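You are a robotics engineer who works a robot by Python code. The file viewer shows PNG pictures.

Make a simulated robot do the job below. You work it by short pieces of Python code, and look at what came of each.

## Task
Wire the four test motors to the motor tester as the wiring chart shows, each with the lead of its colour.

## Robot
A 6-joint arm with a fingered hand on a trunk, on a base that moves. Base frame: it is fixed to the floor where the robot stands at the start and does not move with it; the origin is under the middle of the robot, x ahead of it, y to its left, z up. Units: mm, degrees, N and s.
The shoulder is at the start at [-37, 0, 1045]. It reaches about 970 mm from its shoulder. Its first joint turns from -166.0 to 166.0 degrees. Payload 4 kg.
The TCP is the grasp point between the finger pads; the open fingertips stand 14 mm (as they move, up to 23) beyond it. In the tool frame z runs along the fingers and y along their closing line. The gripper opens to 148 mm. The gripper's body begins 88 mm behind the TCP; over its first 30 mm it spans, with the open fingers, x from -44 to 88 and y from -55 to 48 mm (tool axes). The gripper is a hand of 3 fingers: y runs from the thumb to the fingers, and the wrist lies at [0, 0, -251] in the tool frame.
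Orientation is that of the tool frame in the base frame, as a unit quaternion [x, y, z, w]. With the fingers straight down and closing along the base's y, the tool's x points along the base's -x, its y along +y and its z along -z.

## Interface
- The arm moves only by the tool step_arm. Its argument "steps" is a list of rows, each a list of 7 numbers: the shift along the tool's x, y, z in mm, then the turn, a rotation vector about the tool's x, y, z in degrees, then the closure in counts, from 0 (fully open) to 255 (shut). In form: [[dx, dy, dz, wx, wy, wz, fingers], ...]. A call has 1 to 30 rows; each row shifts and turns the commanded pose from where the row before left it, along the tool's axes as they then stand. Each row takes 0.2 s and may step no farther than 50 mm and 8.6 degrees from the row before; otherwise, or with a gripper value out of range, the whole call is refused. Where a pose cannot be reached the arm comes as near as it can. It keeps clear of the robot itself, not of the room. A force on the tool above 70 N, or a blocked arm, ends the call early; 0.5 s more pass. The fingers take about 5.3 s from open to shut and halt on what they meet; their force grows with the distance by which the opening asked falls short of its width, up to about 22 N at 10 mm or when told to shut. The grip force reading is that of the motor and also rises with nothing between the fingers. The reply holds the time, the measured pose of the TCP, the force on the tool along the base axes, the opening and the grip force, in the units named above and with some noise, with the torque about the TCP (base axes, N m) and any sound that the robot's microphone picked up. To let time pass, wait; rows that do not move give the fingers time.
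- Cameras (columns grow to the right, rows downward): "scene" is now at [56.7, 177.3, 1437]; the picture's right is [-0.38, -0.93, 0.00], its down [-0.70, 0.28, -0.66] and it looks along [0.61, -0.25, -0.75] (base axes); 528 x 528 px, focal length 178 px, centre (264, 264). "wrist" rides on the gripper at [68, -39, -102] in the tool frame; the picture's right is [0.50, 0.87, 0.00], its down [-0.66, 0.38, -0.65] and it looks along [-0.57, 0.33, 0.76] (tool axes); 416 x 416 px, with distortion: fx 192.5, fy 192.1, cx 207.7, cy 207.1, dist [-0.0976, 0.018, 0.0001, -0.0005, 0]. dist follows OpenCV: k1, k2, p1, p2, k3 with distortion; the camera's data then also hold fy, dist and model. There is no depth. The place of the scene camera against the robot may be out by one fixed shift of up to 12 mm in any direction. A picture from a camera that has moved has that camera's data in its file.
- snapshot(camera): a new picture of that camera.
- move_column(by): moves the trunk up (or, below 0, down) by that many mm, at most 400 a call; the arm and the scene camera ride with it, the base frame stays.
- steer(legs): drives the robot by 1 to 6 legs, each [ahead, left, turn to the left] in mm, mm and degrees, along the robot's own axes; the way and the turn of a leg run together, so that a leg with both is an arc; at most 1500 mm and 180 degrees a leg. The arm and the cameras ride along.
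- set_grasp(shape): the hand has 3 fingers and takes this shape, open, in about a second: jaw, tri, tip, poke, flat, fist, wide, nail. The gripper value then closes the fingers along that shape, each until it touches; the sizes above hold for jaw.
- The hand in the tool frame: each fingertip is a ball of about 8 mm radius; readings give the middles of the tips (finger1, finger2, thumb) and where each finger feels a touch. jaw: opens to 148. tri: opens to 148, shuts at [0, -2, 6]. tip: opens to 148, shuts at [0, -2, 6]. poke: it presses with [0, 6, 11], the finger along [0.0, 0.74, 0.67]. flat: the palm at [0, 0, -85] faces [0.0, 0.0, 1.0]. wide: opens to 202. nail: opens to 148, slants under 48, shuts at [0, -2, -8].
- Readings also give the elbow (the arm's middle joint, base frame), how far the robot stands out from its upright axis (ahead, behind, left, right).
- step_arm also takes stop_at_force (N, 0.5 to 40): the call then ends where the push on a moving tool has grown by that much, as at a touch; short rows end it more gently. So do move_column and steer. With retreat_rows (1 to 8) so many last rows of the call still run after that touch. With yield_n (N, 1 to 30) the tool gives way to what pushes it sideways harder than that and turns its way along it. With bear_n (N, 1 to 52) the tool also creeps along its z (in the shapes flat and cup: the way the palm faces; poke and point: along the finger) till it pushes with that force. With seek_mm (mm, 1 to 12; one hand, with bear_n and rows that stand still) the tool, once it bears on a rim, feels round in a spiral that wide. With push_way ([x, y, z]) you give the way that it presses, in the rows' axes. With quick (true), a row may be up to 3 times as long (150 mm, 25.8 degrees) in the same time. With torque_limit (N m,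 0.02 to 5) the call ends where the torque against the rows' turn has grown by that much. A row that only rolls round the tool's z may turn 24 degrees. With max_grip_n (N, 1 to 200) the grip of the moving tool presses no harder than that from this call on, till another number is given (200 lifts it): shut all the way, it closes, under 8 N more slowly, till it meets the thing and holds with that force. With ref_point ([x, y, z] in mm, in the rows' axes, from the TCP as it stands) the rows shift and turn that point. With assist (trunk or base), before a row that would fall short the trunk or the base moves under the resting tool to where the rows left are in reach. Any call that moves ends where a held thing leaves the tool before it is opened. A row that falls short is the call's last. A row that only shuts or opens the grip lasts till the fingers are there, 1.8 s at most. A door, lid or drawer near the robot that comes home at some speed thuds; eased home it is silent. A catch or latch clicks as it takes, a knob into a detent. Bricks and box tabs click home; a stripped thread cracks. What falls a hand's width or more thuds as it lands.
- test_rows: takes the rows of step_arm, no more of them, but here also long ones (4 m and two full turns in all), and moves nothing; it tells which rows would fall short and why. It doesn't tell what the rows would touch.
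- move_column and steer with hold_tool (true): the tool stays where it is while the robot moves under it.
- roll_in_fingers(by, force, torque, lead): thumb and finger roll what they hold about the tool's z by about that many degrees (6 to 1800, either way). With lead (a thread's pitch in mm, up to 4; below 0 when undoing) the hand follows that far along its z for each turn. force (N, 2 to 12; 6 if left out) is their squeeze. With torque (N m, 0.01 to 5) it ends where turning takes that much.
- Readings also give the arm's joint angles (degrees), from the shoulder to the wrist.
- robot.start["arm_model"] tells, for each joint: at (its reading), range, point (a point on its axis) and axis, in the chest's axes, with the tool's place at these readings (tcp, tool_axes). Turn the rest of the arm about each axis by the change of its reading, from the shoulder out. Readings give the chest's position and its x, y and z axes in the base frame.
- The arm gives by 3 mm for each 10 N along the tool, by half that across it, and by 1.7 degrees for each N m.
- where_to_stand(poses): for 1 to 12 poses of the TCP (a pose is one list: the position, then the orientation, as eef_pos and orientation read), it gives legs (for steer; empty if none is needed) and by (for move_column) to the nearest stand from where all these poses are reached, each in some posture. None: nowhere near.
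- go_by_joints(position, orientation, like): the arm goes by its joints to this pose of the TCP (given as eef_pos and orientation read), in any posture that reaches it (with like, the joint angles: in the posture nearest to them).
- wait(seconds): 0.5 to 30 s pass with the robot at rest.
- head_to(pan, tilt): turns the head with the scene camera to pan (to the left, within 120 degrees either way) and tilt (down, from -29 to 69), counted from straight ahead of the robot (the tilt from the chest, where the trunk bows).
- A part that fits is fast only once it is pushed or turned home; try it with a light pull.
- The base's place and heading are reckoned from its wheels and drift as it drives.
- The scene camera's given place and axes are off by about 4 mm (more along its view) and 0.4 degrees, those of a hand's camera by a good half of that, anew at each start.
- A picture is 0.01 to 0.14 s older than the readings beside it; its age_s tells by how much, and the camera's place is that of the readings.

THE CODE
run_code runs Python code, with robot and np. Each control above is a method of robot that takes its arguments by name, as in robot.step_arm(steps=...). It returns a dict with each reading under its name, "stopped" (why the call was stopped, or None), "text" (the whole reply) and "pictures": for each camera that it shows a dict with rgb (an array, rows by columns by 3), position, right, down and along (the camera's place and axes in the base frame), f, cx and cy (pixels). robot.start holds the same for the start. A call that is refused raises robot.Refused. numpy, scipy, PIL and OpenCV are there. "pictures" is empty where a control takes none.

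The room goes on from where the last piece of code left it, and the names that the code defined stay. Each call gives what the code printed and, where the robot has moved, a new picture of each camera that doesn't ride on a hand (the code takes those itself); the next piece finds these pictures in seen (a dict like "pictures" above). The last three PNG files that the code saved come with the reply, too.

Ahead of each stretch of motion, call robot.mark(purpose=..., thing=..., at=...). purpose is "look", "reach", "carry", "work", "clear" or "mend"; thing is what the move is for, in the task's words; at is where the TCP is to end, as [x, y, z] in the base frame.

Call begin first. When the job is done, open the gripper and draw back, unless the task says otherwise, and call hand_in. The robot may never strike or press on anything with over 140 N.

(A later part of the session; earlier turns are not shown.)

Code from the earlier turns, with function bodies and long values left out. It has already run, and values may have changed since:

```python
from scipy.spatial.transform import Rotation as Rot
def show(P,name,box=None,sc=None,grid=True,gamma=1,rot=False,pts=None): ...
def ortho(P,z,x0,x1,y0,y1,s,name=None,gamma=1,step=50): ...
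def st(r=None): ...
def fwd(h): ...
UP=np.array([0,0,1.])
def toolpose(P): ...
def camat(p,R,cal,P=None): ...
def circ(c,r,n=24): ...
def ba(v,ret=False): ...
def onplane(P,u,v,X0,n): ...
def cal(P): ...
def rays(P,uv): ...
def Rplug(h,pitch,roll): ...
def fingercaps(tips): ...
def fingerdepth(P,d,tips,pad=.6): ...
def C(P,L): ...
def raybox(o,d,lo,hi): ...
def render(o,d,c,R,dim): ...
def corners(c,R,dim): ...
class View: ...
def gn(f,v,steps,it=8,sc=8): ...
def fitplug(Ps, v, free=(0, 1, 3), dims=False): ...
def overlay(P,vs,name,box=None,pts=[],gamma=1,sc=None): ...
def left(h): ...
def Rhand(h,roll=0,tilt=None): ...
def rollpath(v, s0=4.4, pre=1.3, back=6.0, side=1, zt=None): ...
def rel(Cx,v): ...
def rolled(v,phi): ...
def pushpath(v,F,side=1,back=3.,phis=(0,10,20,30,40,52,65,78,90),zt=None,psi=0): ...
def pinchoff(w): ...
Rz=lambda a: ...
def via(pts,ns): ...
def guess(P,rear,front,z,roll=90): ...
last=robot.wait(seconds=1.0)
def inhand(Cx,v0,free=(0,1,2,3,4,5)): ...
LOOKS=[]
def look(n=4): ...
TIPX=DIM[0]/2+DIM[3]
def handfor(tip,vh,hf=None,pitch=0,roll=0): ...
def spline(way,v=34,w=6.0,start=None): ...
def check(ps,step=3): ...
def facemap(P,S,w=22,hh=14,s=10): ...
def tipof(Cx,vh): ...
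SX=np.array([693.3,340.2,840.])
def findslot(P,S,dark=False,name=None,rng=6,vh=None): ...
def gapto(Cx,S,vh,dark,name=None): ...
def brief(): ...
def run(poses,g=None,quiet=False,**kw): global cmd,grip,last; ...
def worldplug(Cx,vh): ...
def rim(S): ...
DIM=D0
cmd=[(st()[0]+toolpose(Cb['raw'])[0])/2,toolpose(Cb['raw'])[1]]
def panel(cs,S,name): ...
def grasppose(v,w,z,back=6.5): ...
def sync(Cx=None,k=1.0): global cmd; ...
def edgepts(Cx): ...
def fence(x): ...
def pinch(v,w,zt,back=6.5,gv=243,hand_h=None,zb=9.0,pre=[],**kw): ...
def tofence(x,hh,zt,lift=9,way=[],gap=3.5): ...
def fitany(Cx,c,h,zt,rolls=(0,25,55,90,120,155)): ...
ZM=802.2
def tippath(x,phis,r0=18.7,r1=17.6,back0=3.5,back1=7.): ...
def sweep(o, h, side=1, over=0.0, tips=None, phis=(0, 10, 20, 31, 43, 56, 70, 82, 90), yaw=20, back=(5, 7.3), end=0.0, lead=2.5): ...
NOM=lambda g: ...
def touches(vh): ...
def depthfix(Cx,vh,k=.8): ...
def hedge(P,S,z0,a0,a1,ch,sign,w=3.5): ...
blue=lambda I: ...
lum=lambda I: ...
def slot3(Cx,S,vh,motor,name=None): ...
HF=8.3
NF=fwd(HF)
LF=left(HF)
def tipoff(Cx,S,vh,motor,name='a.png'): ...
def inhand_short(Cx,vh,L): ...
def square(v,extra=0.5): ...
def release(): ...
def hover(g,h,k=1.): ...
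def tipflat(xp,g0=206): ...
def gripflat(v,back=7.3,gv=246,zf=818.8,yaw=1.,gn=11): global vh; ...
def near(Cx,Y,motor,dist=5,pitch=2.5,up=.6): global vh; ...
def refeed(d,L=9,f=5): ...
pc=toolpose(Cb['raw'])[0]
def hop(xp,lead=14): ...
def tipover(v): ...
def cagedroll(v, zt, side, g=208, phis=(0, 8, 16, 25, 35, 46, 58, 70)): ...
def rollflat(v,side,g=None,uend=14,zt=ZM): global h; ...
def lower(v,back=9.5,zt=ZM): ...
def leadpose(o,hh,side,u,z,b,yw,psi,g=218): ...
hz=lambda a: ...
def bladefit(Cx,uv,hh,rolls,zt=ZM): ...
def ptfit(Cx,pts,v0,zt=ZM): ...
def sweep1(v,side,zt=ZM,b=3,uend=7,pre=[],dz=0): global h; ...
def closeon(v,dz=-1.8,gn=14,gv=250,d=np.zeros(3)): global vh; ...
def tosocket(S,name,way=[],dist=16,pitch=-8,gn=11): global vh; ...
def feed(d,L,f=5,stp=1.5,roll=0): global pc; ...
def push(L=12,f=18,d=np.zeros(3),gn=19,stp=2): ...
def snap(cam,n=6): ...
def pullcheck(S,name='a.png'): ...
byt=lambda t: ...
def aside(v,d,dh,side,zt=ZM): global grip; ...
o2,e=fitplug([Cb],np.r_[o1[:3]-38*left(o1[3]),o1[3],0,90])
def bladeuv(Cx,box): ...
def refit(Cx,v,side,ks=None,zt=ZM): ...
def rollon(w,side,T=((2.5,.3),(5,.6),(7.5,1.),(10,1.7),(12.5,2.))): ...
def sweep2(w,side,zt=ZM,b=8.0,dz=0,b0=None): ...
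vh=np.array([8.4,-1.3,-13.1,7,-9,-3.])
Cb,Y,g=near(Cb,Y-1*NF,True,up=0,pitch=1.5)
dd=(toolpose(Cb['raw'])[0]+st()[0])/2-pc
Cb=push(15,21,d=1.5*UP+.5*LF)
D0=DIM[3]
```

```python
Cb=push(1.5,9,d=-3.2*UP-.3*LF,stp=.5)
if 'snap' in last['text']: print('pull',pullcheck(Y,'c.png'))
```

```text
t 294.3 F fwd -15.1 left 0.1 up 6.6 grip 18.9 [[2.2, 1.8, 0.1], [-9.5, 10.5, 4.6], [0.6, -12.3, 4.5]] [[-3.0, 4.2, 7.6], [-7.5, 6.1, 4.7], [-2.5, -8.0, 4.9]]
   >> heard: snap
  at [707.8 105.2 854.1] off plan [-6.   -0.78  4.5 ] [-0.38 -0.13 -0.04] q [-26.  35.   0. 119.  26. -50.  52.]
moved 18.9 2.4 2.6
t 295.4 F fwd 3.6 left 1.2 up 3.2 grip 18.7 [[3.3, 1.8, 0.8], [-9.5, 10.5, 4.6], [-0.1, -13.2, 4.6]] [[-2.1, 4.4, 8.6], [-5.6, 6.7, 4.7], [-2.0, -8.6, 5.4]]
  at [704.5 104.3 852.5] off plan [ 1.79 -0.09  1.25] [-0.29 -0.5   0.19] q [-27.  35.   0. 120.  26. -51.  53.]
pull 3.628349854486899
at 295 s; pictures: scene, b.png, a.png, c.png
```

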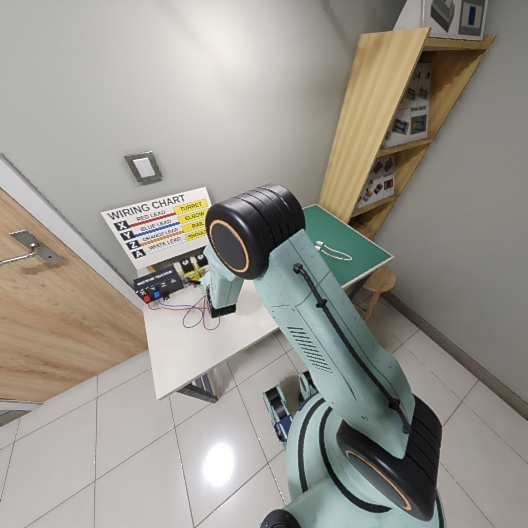

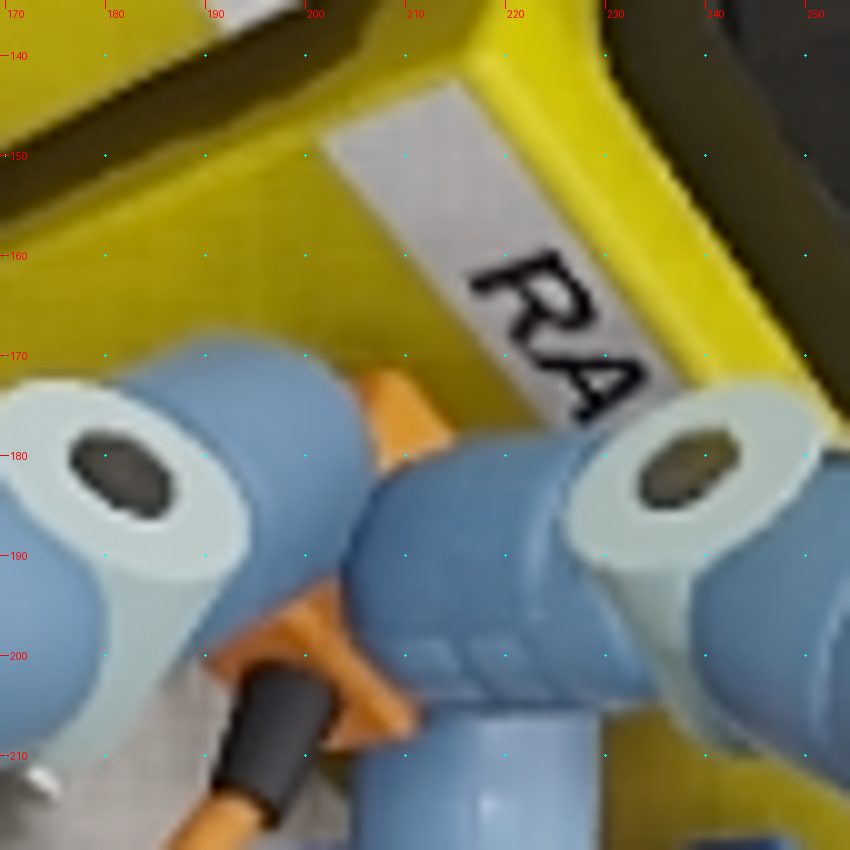

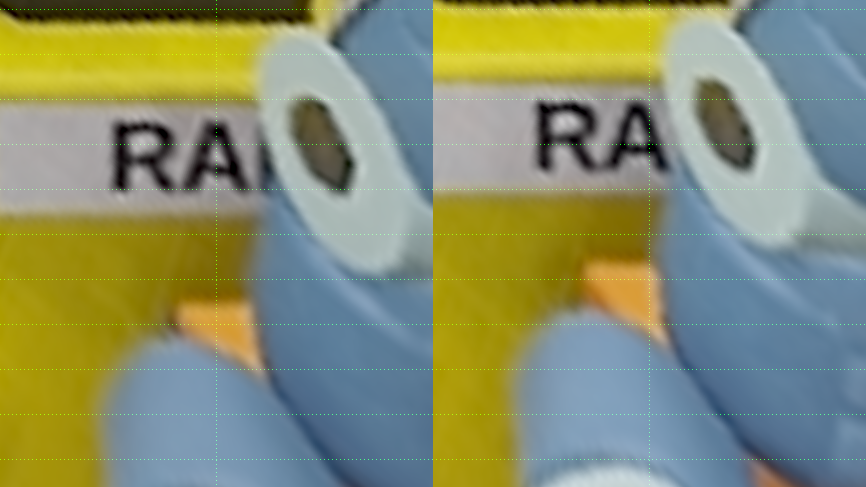

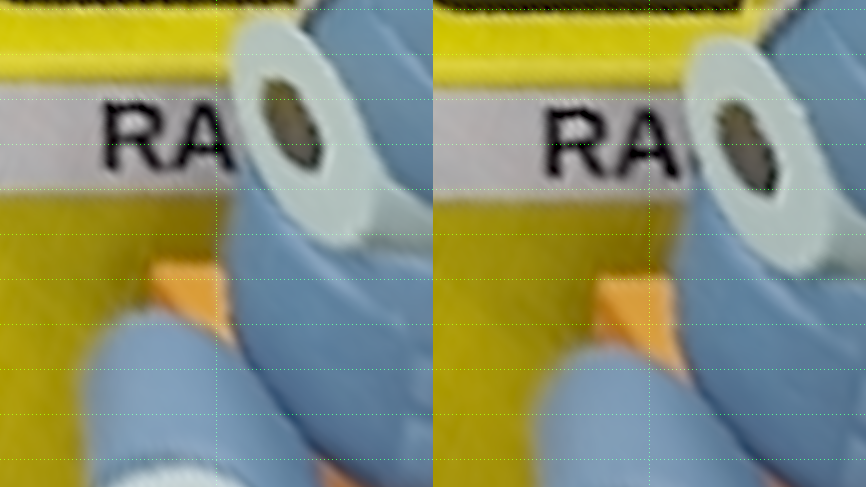

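```python
release()
Cr=look();sync();panel([LOOKS[-2],Cr],Y,'c.png');show(Cr,'b.png')
Sc=snap('scene',4);ortho(Sc,806,480,800,-560,20,2,'a.png')
```

```text
t 297.4 F fwd -0.2 left 0.2 up 0.3 grip 0.1 [[16.1, 9.0, 4.3], [-17.6, 8.7, 6.4], [-0.4, -20.2, 6.3]] [[17.2, 5.9, 14.4], None, None]
  at [705.5 104.6 853.4] off plan [2.79 0.21 2.15] [-0.25 -0.74  0.23] q [-27.  35.   0. 120.  26. -51.  53.]
sync [-0.31 -2.41 -1.29] [-0.38  0.18  0.04]
at 298 s; pictures: scene, c.png, b.png, a.png
```

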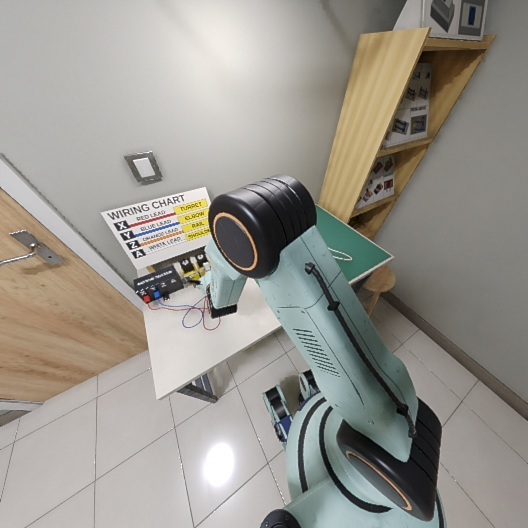

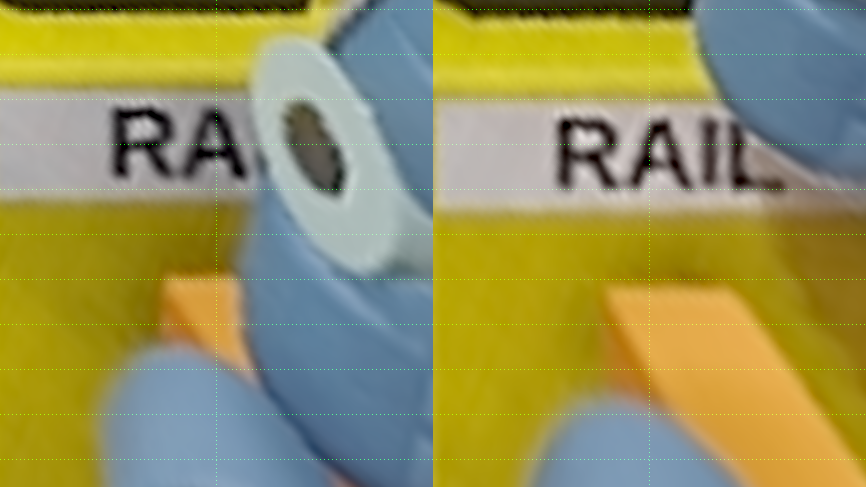

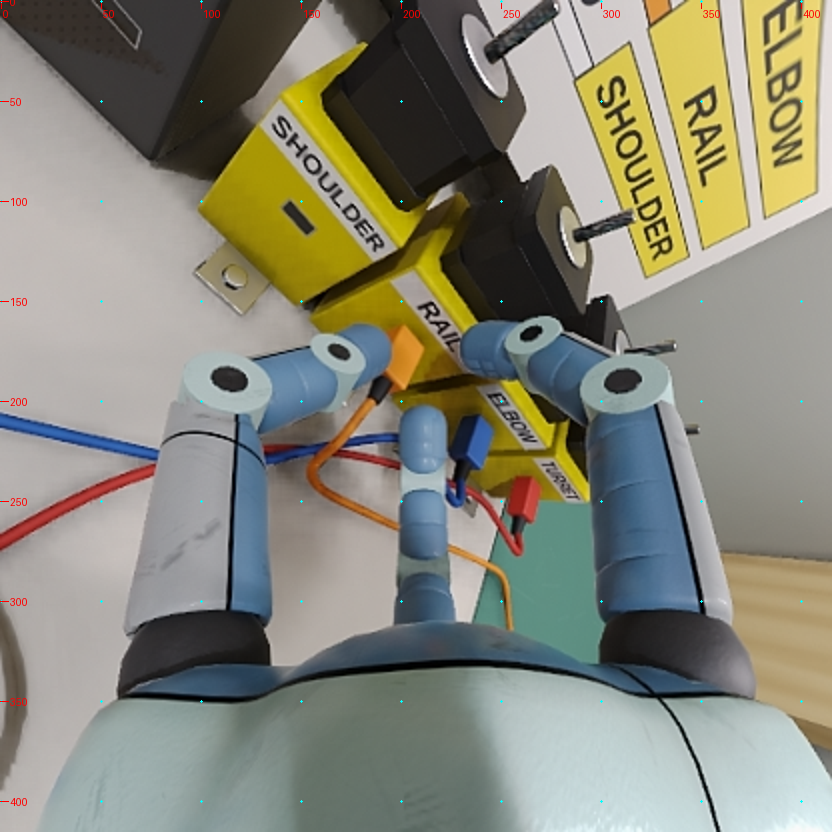

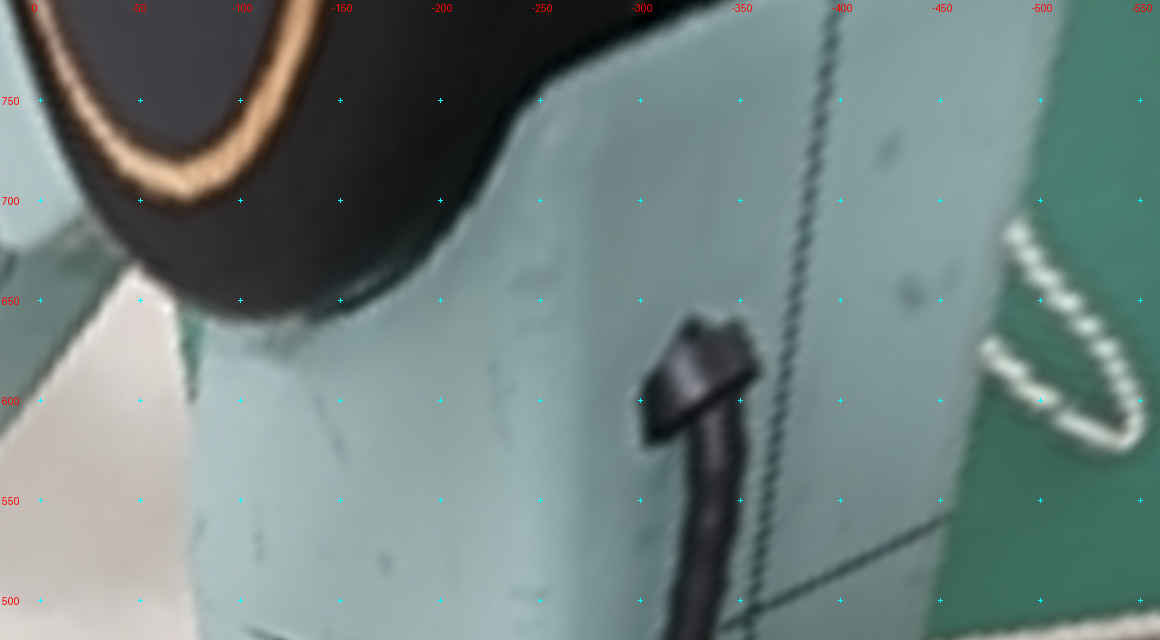

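```python
THING='orange lead, second plug';side=1
o=np.r_[o2[:2],ZM]-side*5.6*left(o2[3]);s=leadpose(o,o2[3],side,-30,32,3,20,0)
robot.mark(purpose='reach',thing=THING,at=s[0].tolist())
ps=spline([(cmd[0]-35*NF+25*UP-15*LF,Rhand(-3,tilt=40)),(np.array([615,-70,905.]),Rhand(-58)),(np.array([630,-250,872.]),Rhand(-118)),s],v=40,w=7)
assert check(ps);h=o2[3];run(ps,[208]*4+[218]*(len(ps)-4),max_grip_n=200)
Cb=look();sync();v=fitany(Cb,o2,o2[3],ZM,(90,0));overlay(Cb,[v],'a.png');show(Cb,'b.png');rel(Cb,v)
```

```text
n 26 min [-31.  20.  57.  29. -91.   2.   0.] max [  7.  55. 122. 145. -25.  51.   0.] maxstep [ 4.  4.  7. 18.  8. 18.  0.]
t 304.1 F fwd 0.2 left 0.2 up -0.2 grip 0.0 [[16.5, 9.5, 5.8], [-15.4, 9.0, 5.4], [-0.1, -19.0, 5.2]] None
  at [ 642.9 -326.7  849.4] off plan [ 2.22 -0.64  4.29] [-0.06 -0.06 -0.22] q [  7.  55.   0.  56. 145. -92.  17.]
sync [ 0.8  -0.93  3.99] [-0.09 -0.01 -0.17]
[(92, 7.6), (10, 9.5)]
[ 594.57 -311.48  809.16  -85.88    0.     87.06] 12.3
f1 fwd 30.3 left 31.5 up 59.1
f2 fwd 6.2 left 35.4 up 38.6
th fwd 29.6 left 57.0 up 38.2
at 304 s; pictures: scene, a.png, b.png
```

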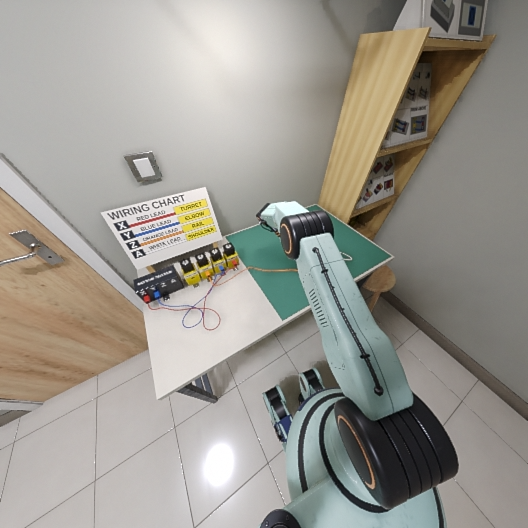

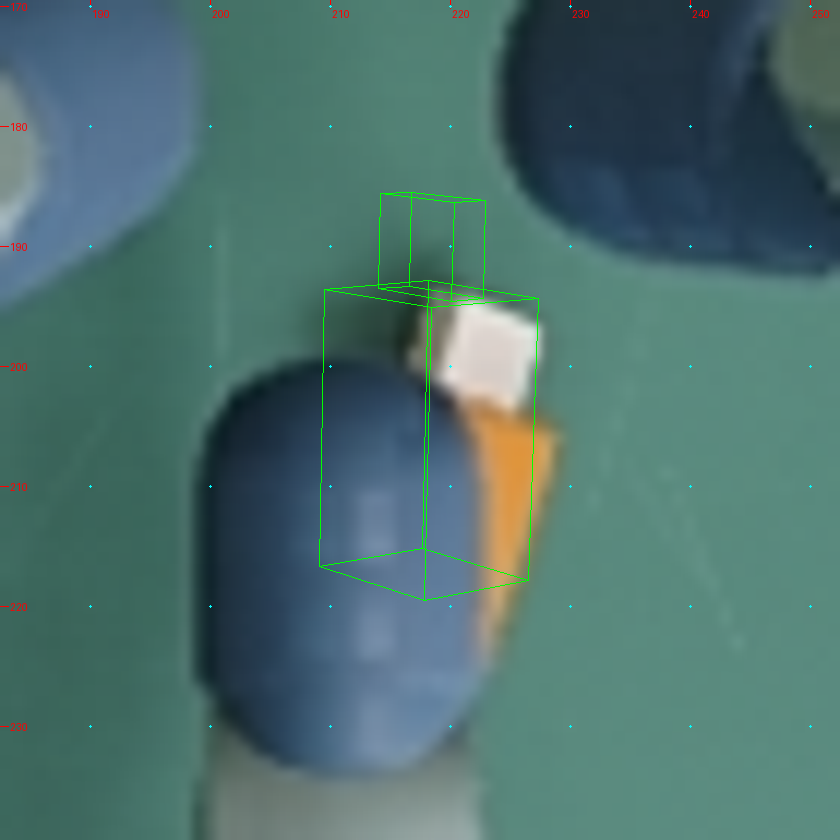

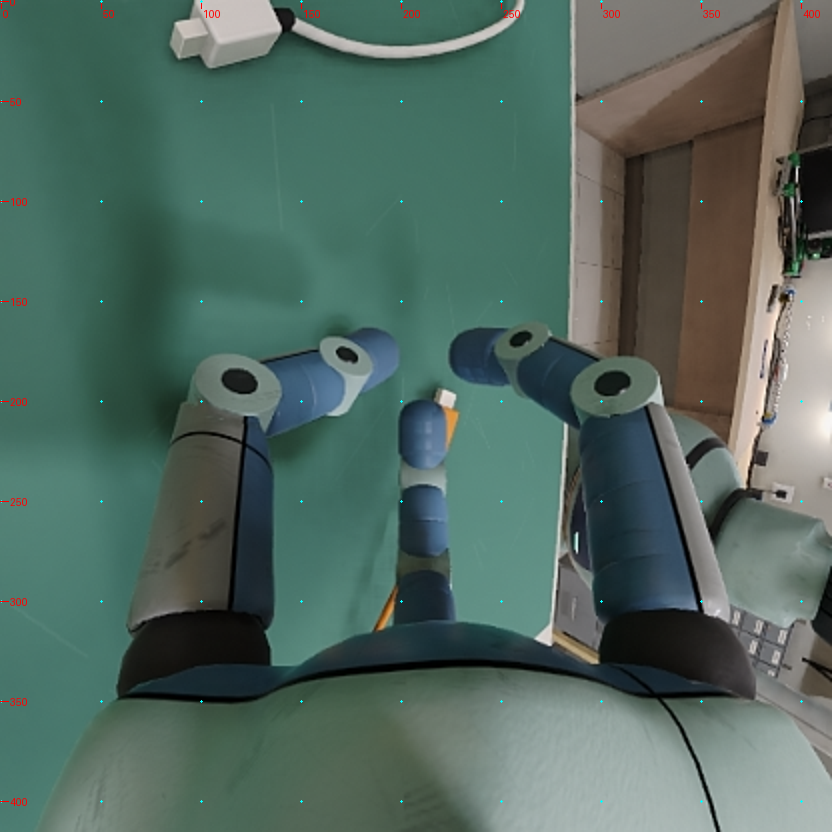

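```python
w=ptfit(Cb,dict(tl=(220.6,194.5),tr=(227.4,196.6),fr=(229.2,205.6)),[591,-300,0,-97,0,0])
w2,e=fitplug([Cb],w,free=(0,1,3,5));print(w2,e)
overlay(Cb,[w],'a.png');we=w.copy();we[5]=90;we[2]=ZM+6.75;we,e=fitplug([Cb],we);print(we,e);overlay(Cb,[we],'b.png');rel(Cb,w)
```

```text
[ 592.77 -302.57  808.48 -103.78    0.     -6.02] [ 0.   0.   0.   0.2 -0.  -0.2]
[ 594.02 -303.21  808.48 -109.7     0.     -9.16] 4.4
[ 594.81 -302.97  808.95 -111.77    0.     90.  ] 6.9
f1 fwd 27.4 left 43.2 up 59.1
f2 fwd 3.3 left 39.4 up 38.6
th fwd 18.9 left 67.2 up 38.2
at 304 s; pictures: a.png, b.png
```

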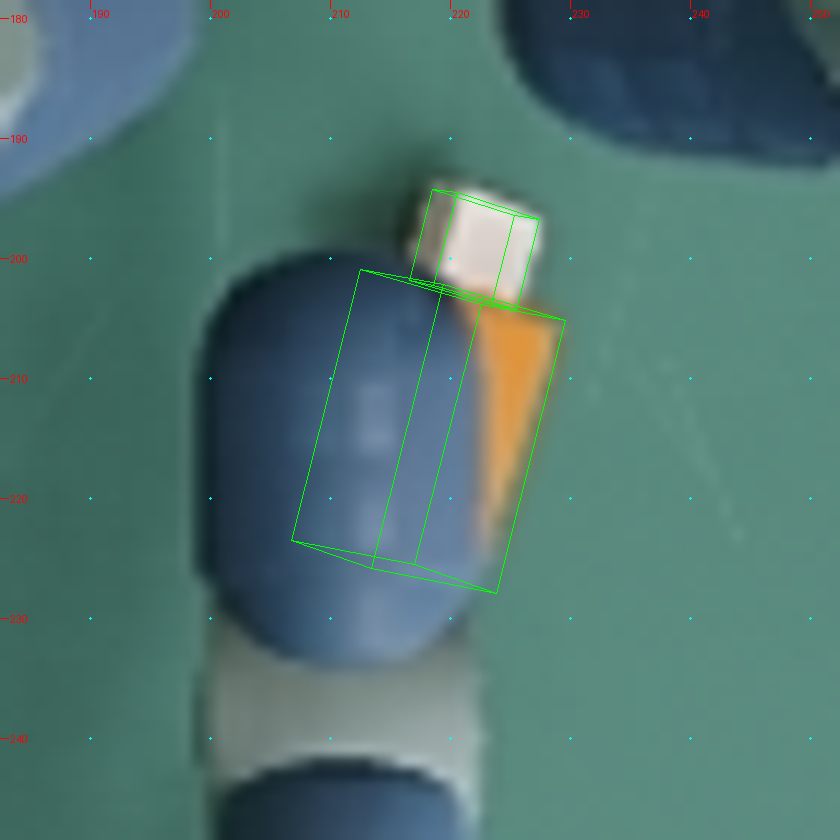

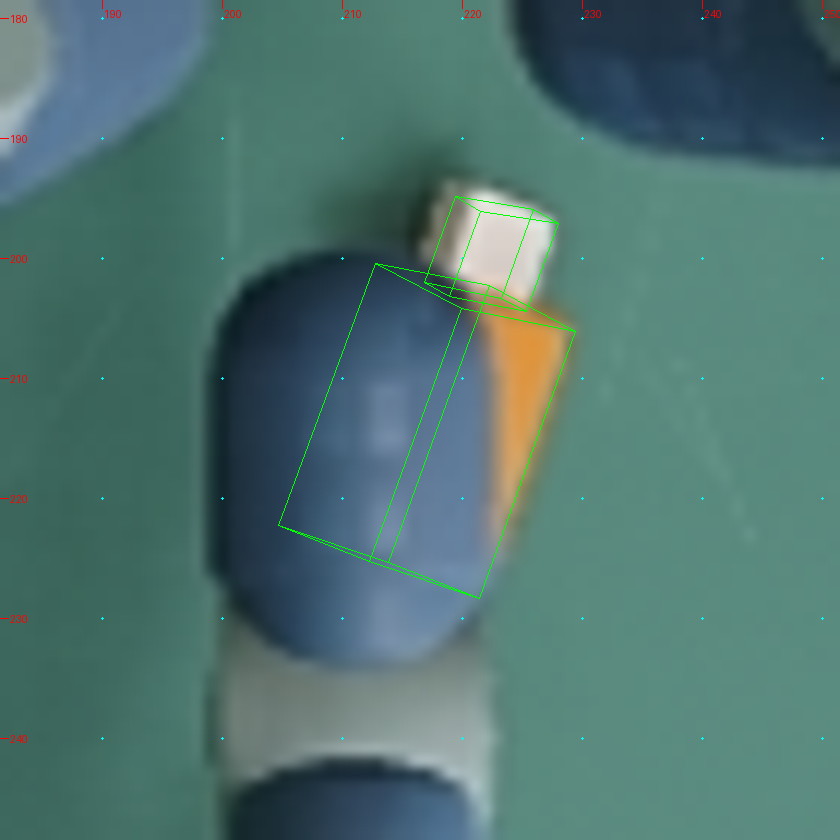

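```python
w[3]=-104.5;w[5]=0;w[2]=ZM+5.6
g,R=grasppose(w,13.5,ZM+9,back=7.5);robot.mark(purpose='reach',thing=THING,at=g.tolist())
ps=spline([(g+18*UP+2*left(w[3]),R)],v=16,w=7);assert check(ps);h=w[3];run(ps,210)
Cb=look();sync();w=fitany(Cb,w,w[3],ZM,(0,90));overlay(Cb,[w],'a.png');rel(Cb,w)
```

```text
n 6 min [  1.  38.  61. 126. -88.  17.   0.] max [  6.  53.  96. 143. -64.  21.   0.] maxstep [2. 4. 9. 4. 6. 1. 0.]
t 305.8 F fwd 1.1 left 0.1 up 0.2 grip 0.1 [[18.5, 11.3, 6.2], [-18.2, 11.3, 6.7], [-0.2, -20.4, 6.2]] None
  at [ 597.2 -295.3  837.8] off plan [ 0.93  1.71 -1.74] [-0.34 -0.11 -0.19] q [  0.  38.   0.  96. 126. -64.  22.]
sync [ 1.01  2.42 -2.28] [-0.29 -0.12 -0.14]
[(-4, 10.6), (98, 12.9)]
[ 594.58 -299.9   808.26 -107.48    0.     -3.98] 10.5
f1 fwd 12.5 left 1.2 up 48.8
f2 fwd -7.4 left -18.0 up 24.7
th fwd -9.7 left 18.3 up 24.9
at 306 s; pictures: scene, a.png
```

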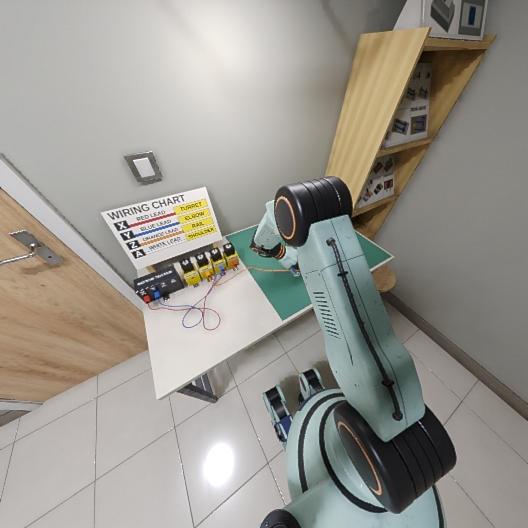

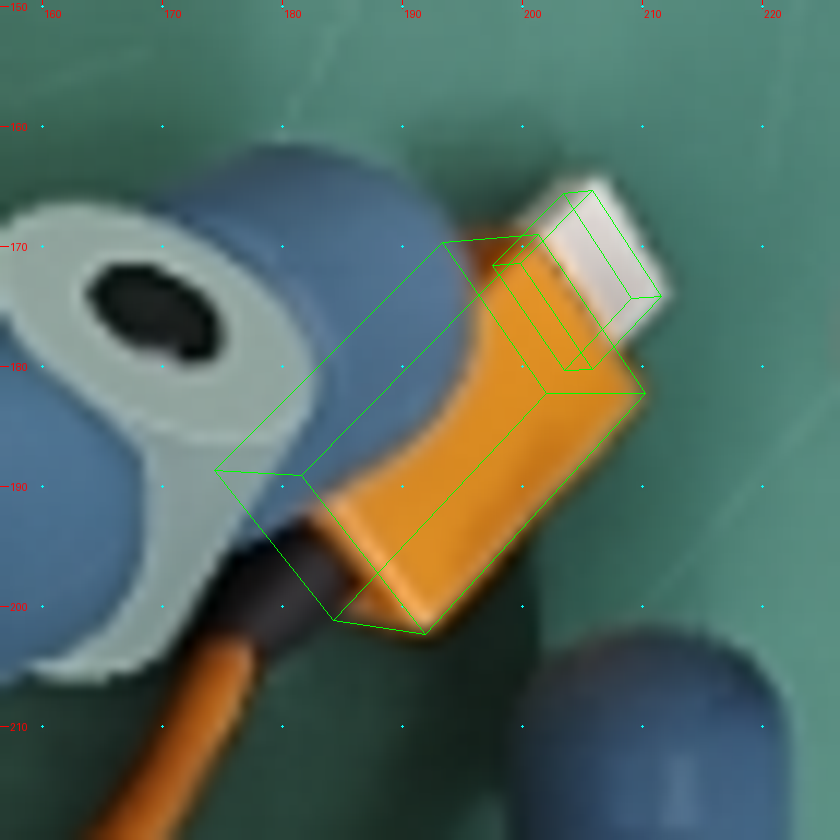

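```python
def closeon(v,dz=-1.8,gn=11,gv=250,d=np.zeros(3),pre=[],pg=[]):
    global vh
    p0,R=pre[-1] if pre else (cmd[0].copy(),cmd[1]);gf=p0+dz*UP+d
    robot.mark(purpose='reach',thing=THING,at=gf.tolist())
    run(pre+[(p0+.4*dz*UP+d,R)]+[(gf,R)]*3,list(pg)+[gv]*4,max_grip_n=gn)
    Cx=look();z=807.8-(toolpose(Cx['raw'])[0][2]+st()[0][2]+gf[2])/3
    Q,vh,e=inhand(Cx,np.array([8,-1,z,5,-8,0.]),free=(0,1,3,4,5));print('vh',vh,e);overlay(Q,[vh],'a.png',box=(170,145,245,220),gamma=.8)
    T=np.array(last['fingertips']);print('D',np.linalg.norm(T[1]-T[2]));return Cx
p0=cmd[0].copy();R=Rhand(-108);g=np.r_[p0[:2],822.7]
Cb=closeon(w,dz=-2.1,pre=[(g+10*UP,R),(g+3.5*UP,R),(g,R)],pg=[210,210,218])
```

```text
t 308.7 F fwd -0.5 left 0.2 up 0.2 grip 7.7 [[2.1, 1.0, 1.9], [-12.4, 7.4, 5.0], [0.2, -14.1, 5.2]] [[-2.9, 4.2, 10.7], [-10.2, 2.9, 5.1], [-3.8, -10.3, 5.4]]
  at [ 597.3 -295.2  821.4] off plan [ 0.01 -0.61  0.8 ] [-0.33 -0.14  0.2 ] q [  0.  41.   0.  93. 128. -65.  23.]
vh [  6.15   1.39 -13.28  -0.34   3.71  -7.92] 7.9
D 24.92087478400387
at 309 s; pictures: scene, a.png
```

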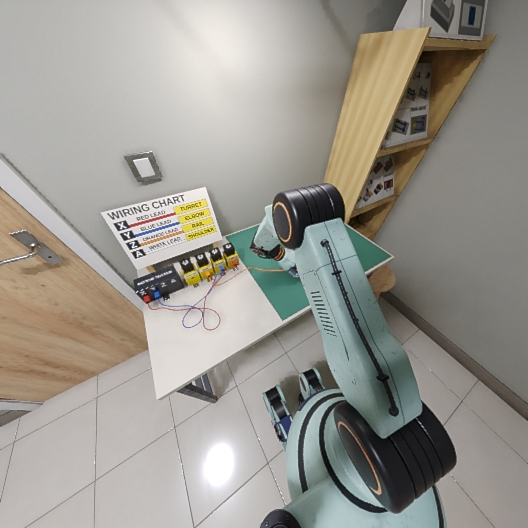

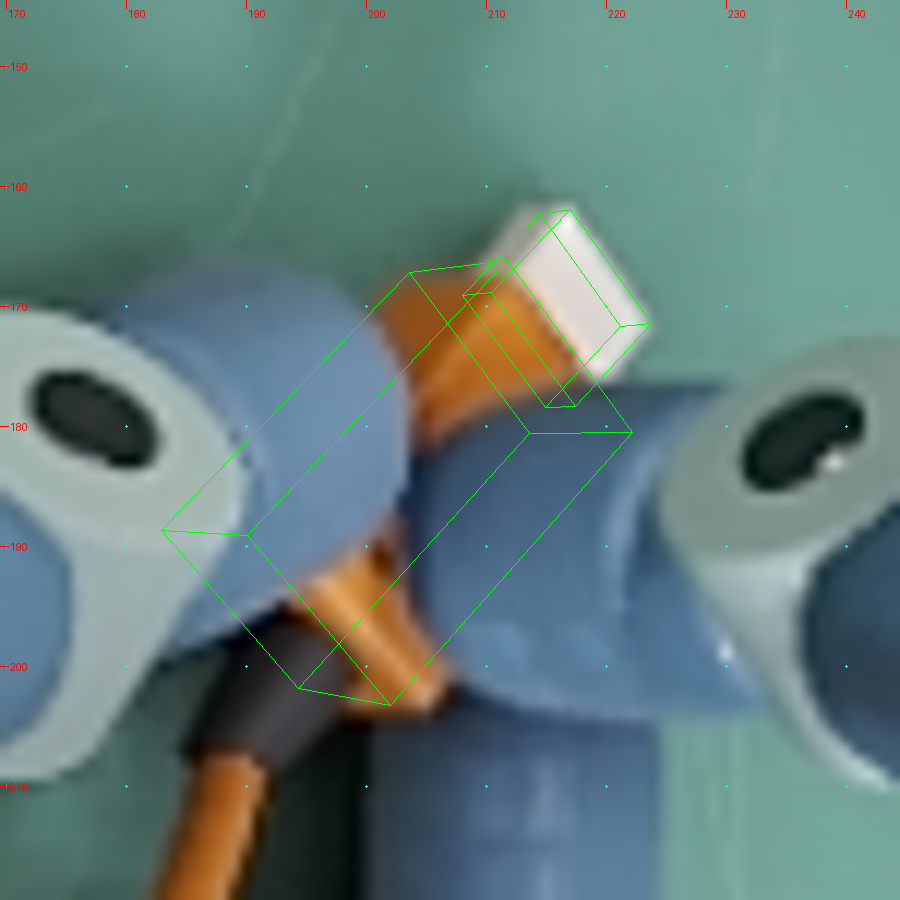

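```python
vh=np.array([7.2,0,-13.3,3,-3,-3.])
S=np.r_[(np.array(SX)-73*LF+1*NF)[:2],840.15];h=HF;sync(k=.8)
Cb=tosocket(S,'tester socket Z',pitch=-5,way=[(np.array([600,-170,880.]),Rhand(-72)),(np.array([605,20,900.]),Rhand(-34)),(np.array([622,170,893.]),Rhand(-6,tilt=45))])
if not last['stopped']: Y,g=slot3(Cb,S,vh,False,'a.png')
```

```text
sync [-0.32 -0.48  0.72] [-0.35 -0.03  0.21]
n 25 min [-45.  21.  93.  61. -66.  10.   0.] max [  1.  40. 122. 129. -37.  25.   0.] maxstep [3. 4. 4. 8. 3. 5. 0.]
t 314.2 F fwd 0.5 left -0.7 up -0.8 grip 11.1 [[1.7, 0.4, 1.2], [-12.4, 6.6, 3.9], [0.0, -15.0, 4.0]] [[-1.8, -2.7, 7.7], [-10.3, 3.7, 3.8], [-3.8, -10.5, 4.9]]
  at [661.  262.5 852.5] off plan [-0.52  0.78 -0.27] [ 0.05 -0.01 -0.09] q [-44.  38.   0. 105.  62. -38.  24.]
vh [  5.37   0.32 -13.3    1.93  -1.34  -3.55] 12.6
score 0.88 bottom -40.26 depth by z -2.1 by scale [0.4] slot [703.87 268.57 838.86] | gap fwd 17.1 left -1.2 up -0.2 angles [ 7.92  3.56 -1.98] off cmd [-0.35  1.51 -2.18]
at 314 s; pictures: scene, b.png, c.png, a.png
```

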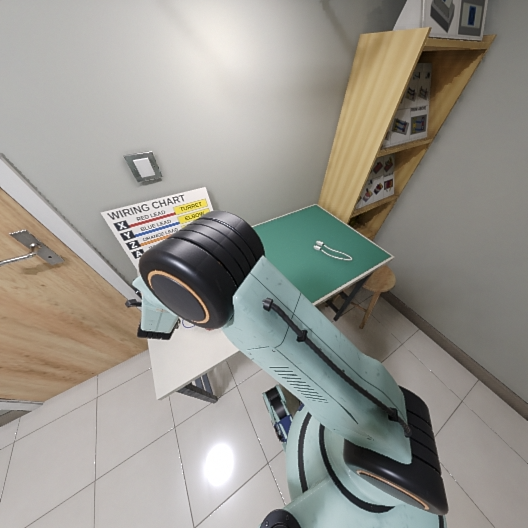

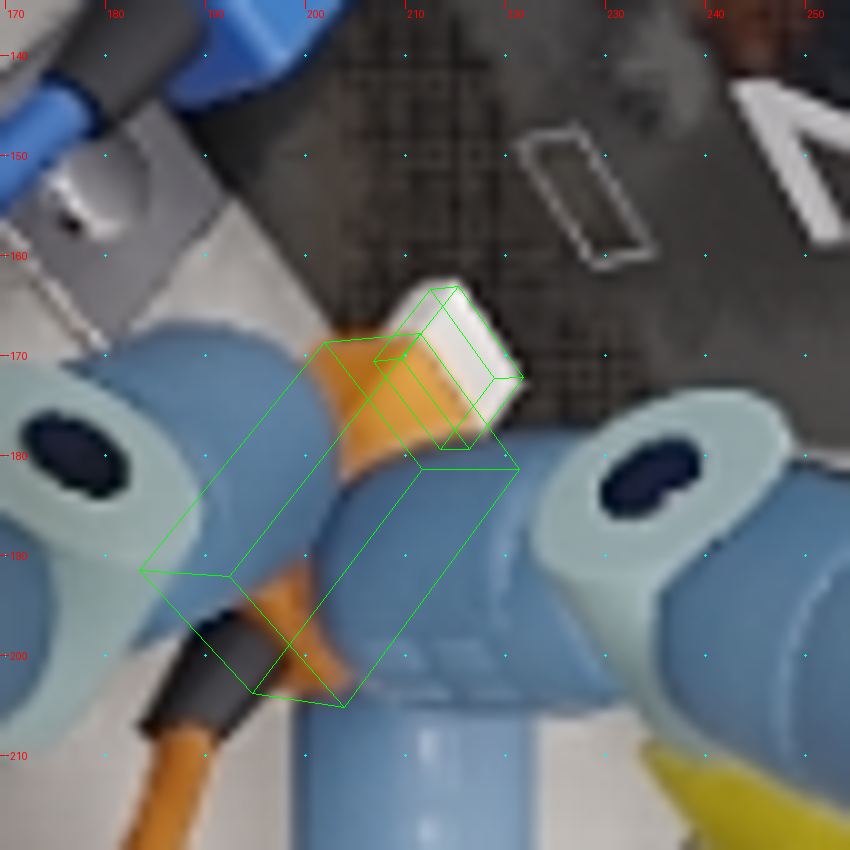

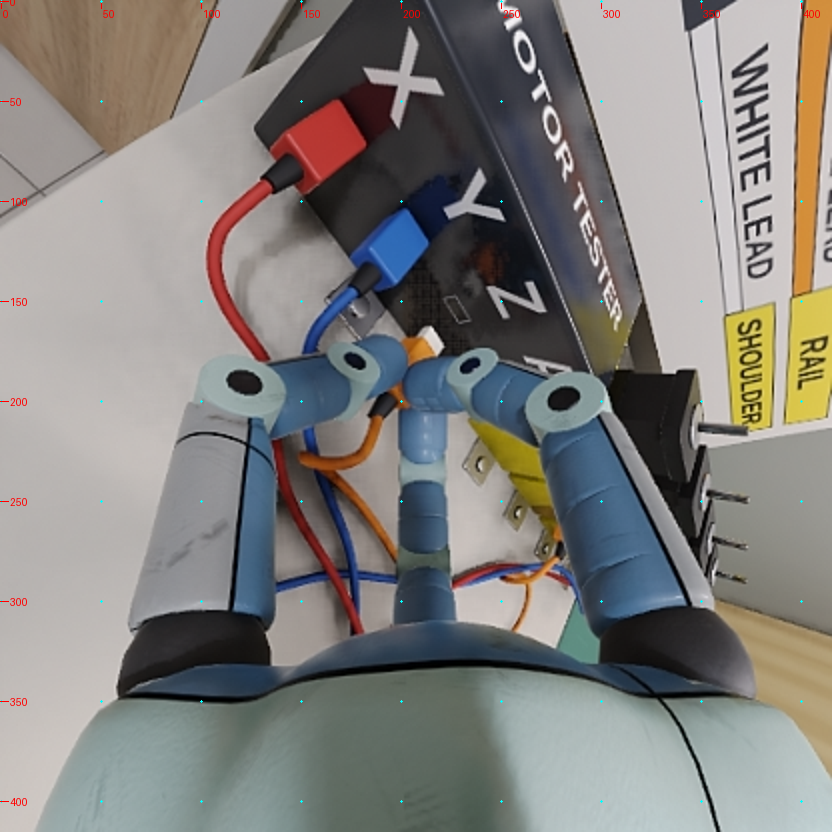

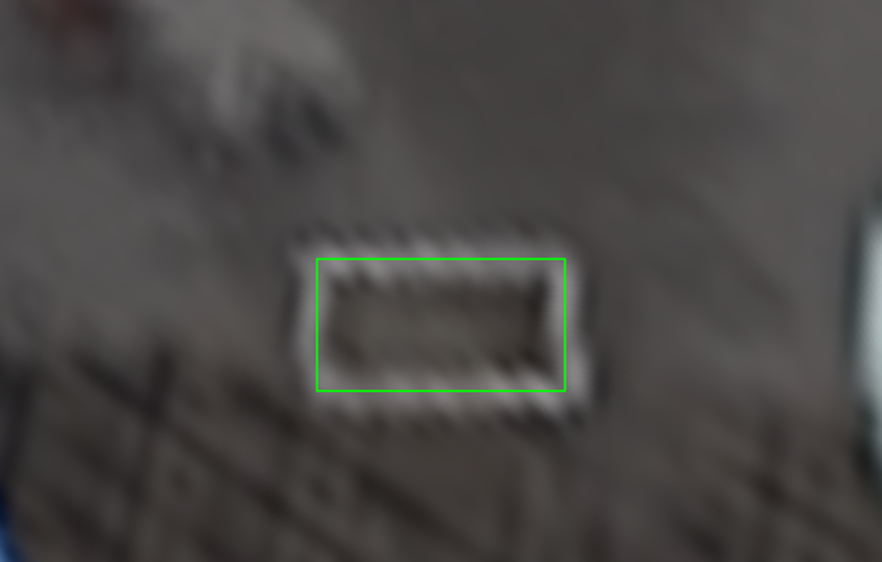

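```python
Cb,Y,g=near(Cb,Y+.8*LF,False,up=0,pitch=2.5);d=tipoff(Cb,Y,vh,False,'c.png')
```

```text
t 315.2 F fwd 0.0 left -0.6 up -0.2 grip 11.2 [[1.0, 1.2, 2.1], [-12.4, 6.6, 3.9], [-0.3, -14.8, 4.8]] [[-2.3, -0.6, 7.9], [-10.0, 3.1, 4.3], [-3.3, -10.5, 5.3]]
  at [673.5 264.  853.8] off plan [-0.35  1.31  0.72] [-0.43  0.07  0.13] q [-43.  38.   0. 103.  63. -35.  21.]
vh [  5.29   0.48 -13.3    3.29  -0.54  -2.51] 11.4
score 0.7 bottom -39.32 depth by z -2.2 by scale [2.4] slot [703.87 269.02 837.28] | gap fwd 5.1 left -1.3 up -0.9 angles [ 9.76  3.13 -0.41] off cmd [-0.3   1.88 -3.03]
score 0.7 seen offset left 2.7 up 5.8 | per mm of gap: left 0.79 up 1.31 | reading gap 5.1 tip z 838.2 angles [ 9.76  3.11 -0.53]
at 315 s; pictures: scene, b.png, a.png, c.png
```

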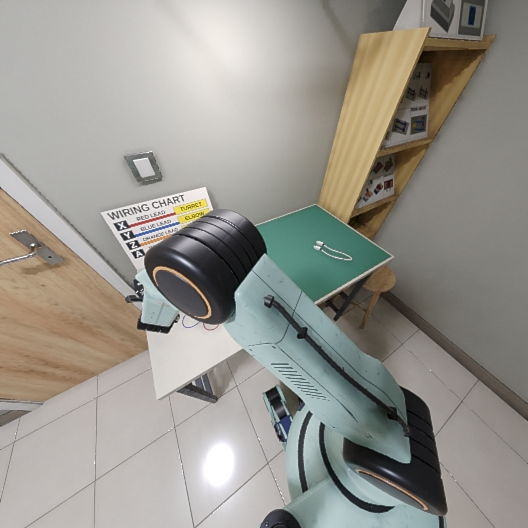

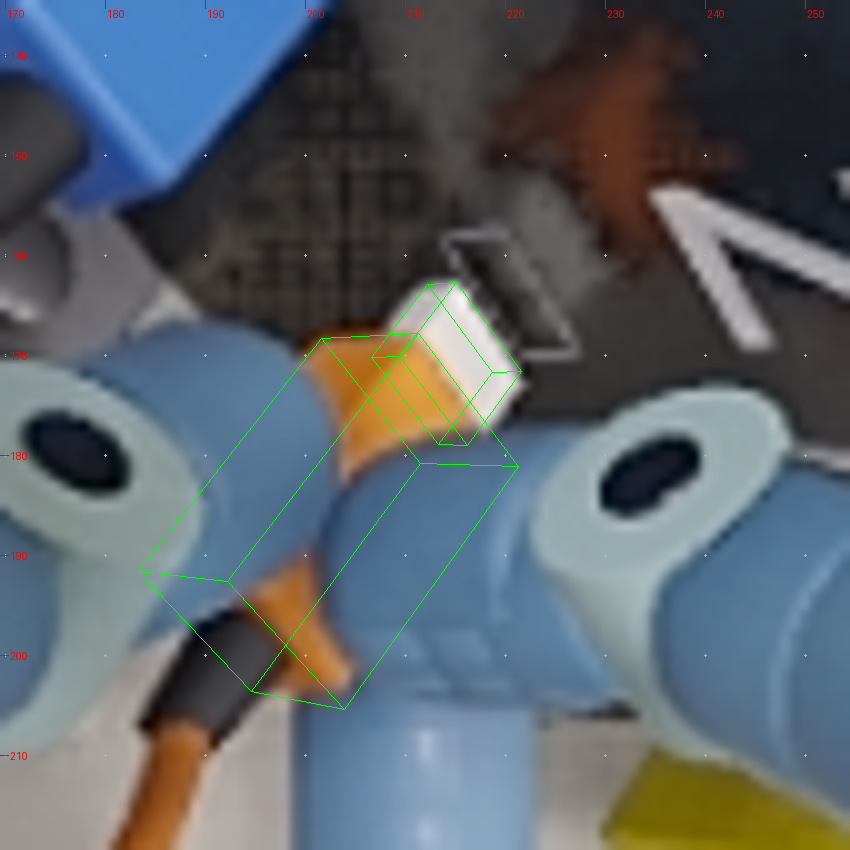

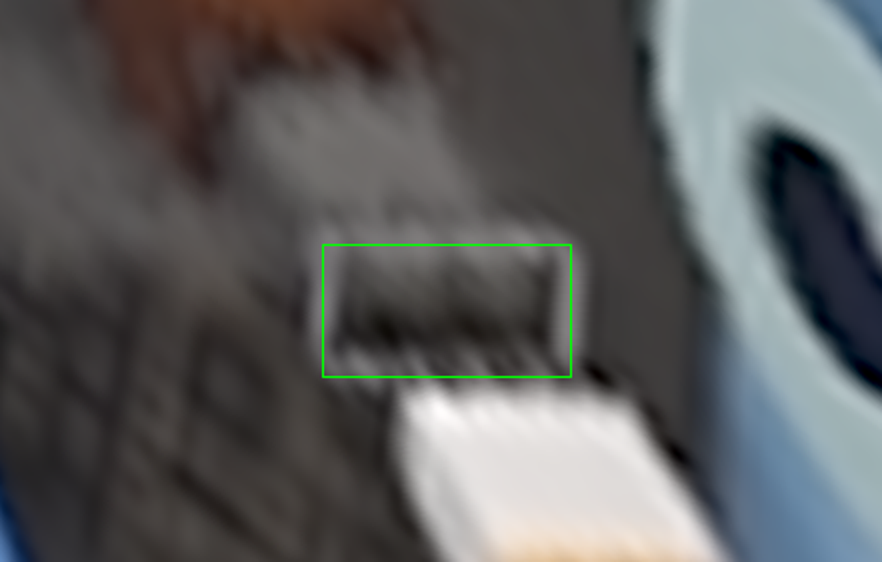

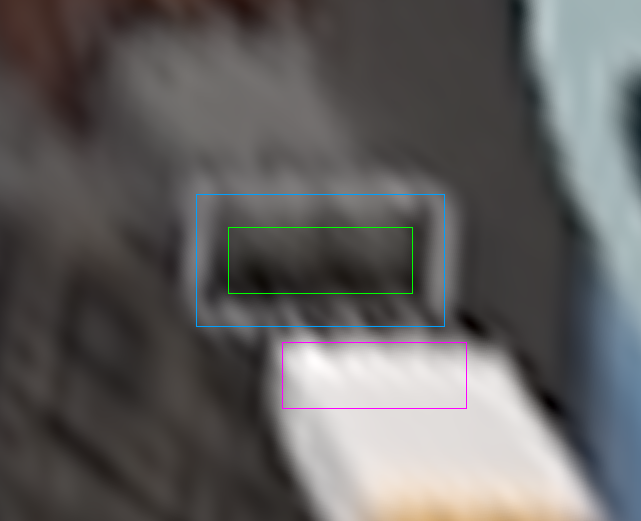

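```python
feed(-.4*LF,11,roll=-1.5)
Cb=look();d=tipoff(Cb,Y,vh,False);show(Cb,'b.png',(170,135,255,220),10,gamma=.8);dd=(toolpose(Cb['raw'])[0]+st()[0])/2-pc;print('moved',dd@NF,dd@LF,dd[2])
```

```text
t 316.9 F fwd -2.5 left 0.5 up -0.7 grip 11.2 [[1.3, -1.1, 0.6], [-12.4, 6.6, 3.9], [-0.3, -14.8, 4.8]] [[-3.2, -3.4, 3.9], [-9.9, 2.1, 4.0], [-3.5, -11.1, 5.2]]
   >> stopped in row 6: the force on the tool changed by as much as was asked; the commanded pose now lies on the row's line, as far along as the tool got
  at [676.9 263.2 852.7] off plan [-7.85 -0.99 -0.42] [-0.17  0.3   0.18] q [-43.  38.   0. 102.  65. -35.  18.]
score 0.71 seen offset left 0.9 up 2.2 | per mm of gap: left 0.82 up 1.32 | reading gap 2.4 tip z 839.3 angles [ 9.25  0.72 -0.78]
moved 3.3049754754056924 -1.0262318960330024 0.44868614690415143
at 317 s; pictures: scene, a.png, b.png
```

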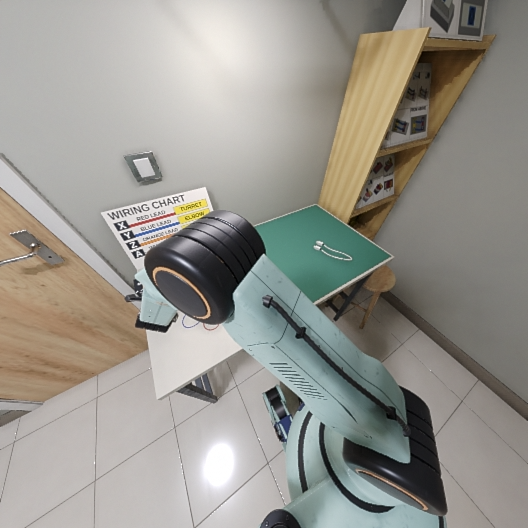

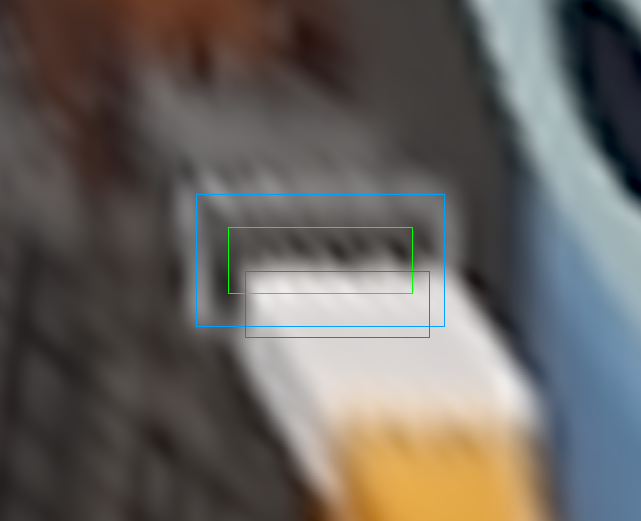

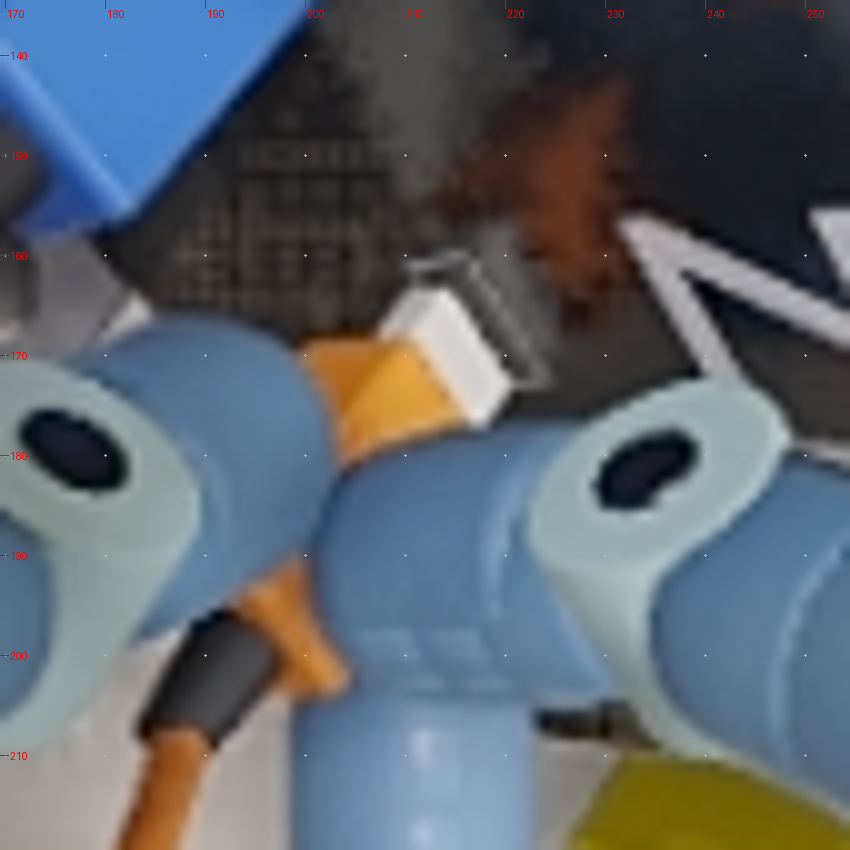

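```python
def refeed(d,L=8,f=5,pitch=0,back=1.6):
    p0,R=cmd[0].copy(),cmd[1];n=int(np.ceil(L/1.5))
    t=p0+(R@Rhand(0).T)@(vh[:3]+Rplug(*vh[3:6])@[TIPX,0,0]);A=Rot.from_rotvec(-LF*pitch,degrees=True).as_matrix();p0=t+A@(p0-t);R=A@R
    run([(p0-back*NF+.7*d,R),(p0-back*.7*NF+d,R)]+[(p0+d+NF*L*(i+1)/n,R) for i in range(n)],stop_at_force=f)
def seen_in(motor):
    Cx=look();d=tipoff(Cx,Y,vh,motor);show(Cx,'b.png',(170,135,255,220),10,gamma=.8);dd=(toolpose(Cx['raw'])[0]+st()[0])/2-pc;print('moved %.1f %.1f %.1f'%(dd@NF,dd@LF,dd[2]));return Cx
refeed(1.2*LF+2.0*UP,pitch=3);Cb=seen_in(False)
```

```text
t 318.4 F fwd -1.2 left 1.1 up 0.4 grip 11.1 [[0.2, 0.8, 1.5], [-13.1, 6.5, 3.6], [-0.3, -14.8, 4.8]] [[-2.2, -3.1, 7.5], [-10.0, 2.3, 3.8], [-3.4, -10.6, 5.4]]
   >> stopped in row 5: the force on the tool changed by as much as was asked; the commanded pose now lies on the row's line, as far along as the tool got
  at [676.  265.4 854.4] off plan [-8.07 -0.06  1.06] [-0.35  0.   -0.09] q [-44.  39.   0. 103.  60. -39.  23.]
score 0.76 seen offset left 1.0 up 0.3 | per mm of gap: left 0.79 up 1.17 | reading gap 2.2 tip z 841.4 angles [ 5.71  3.34 -1.27]
moved 2.7 0.6 1.7
at 318 s; pictures: scene, a.png, b.png
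```

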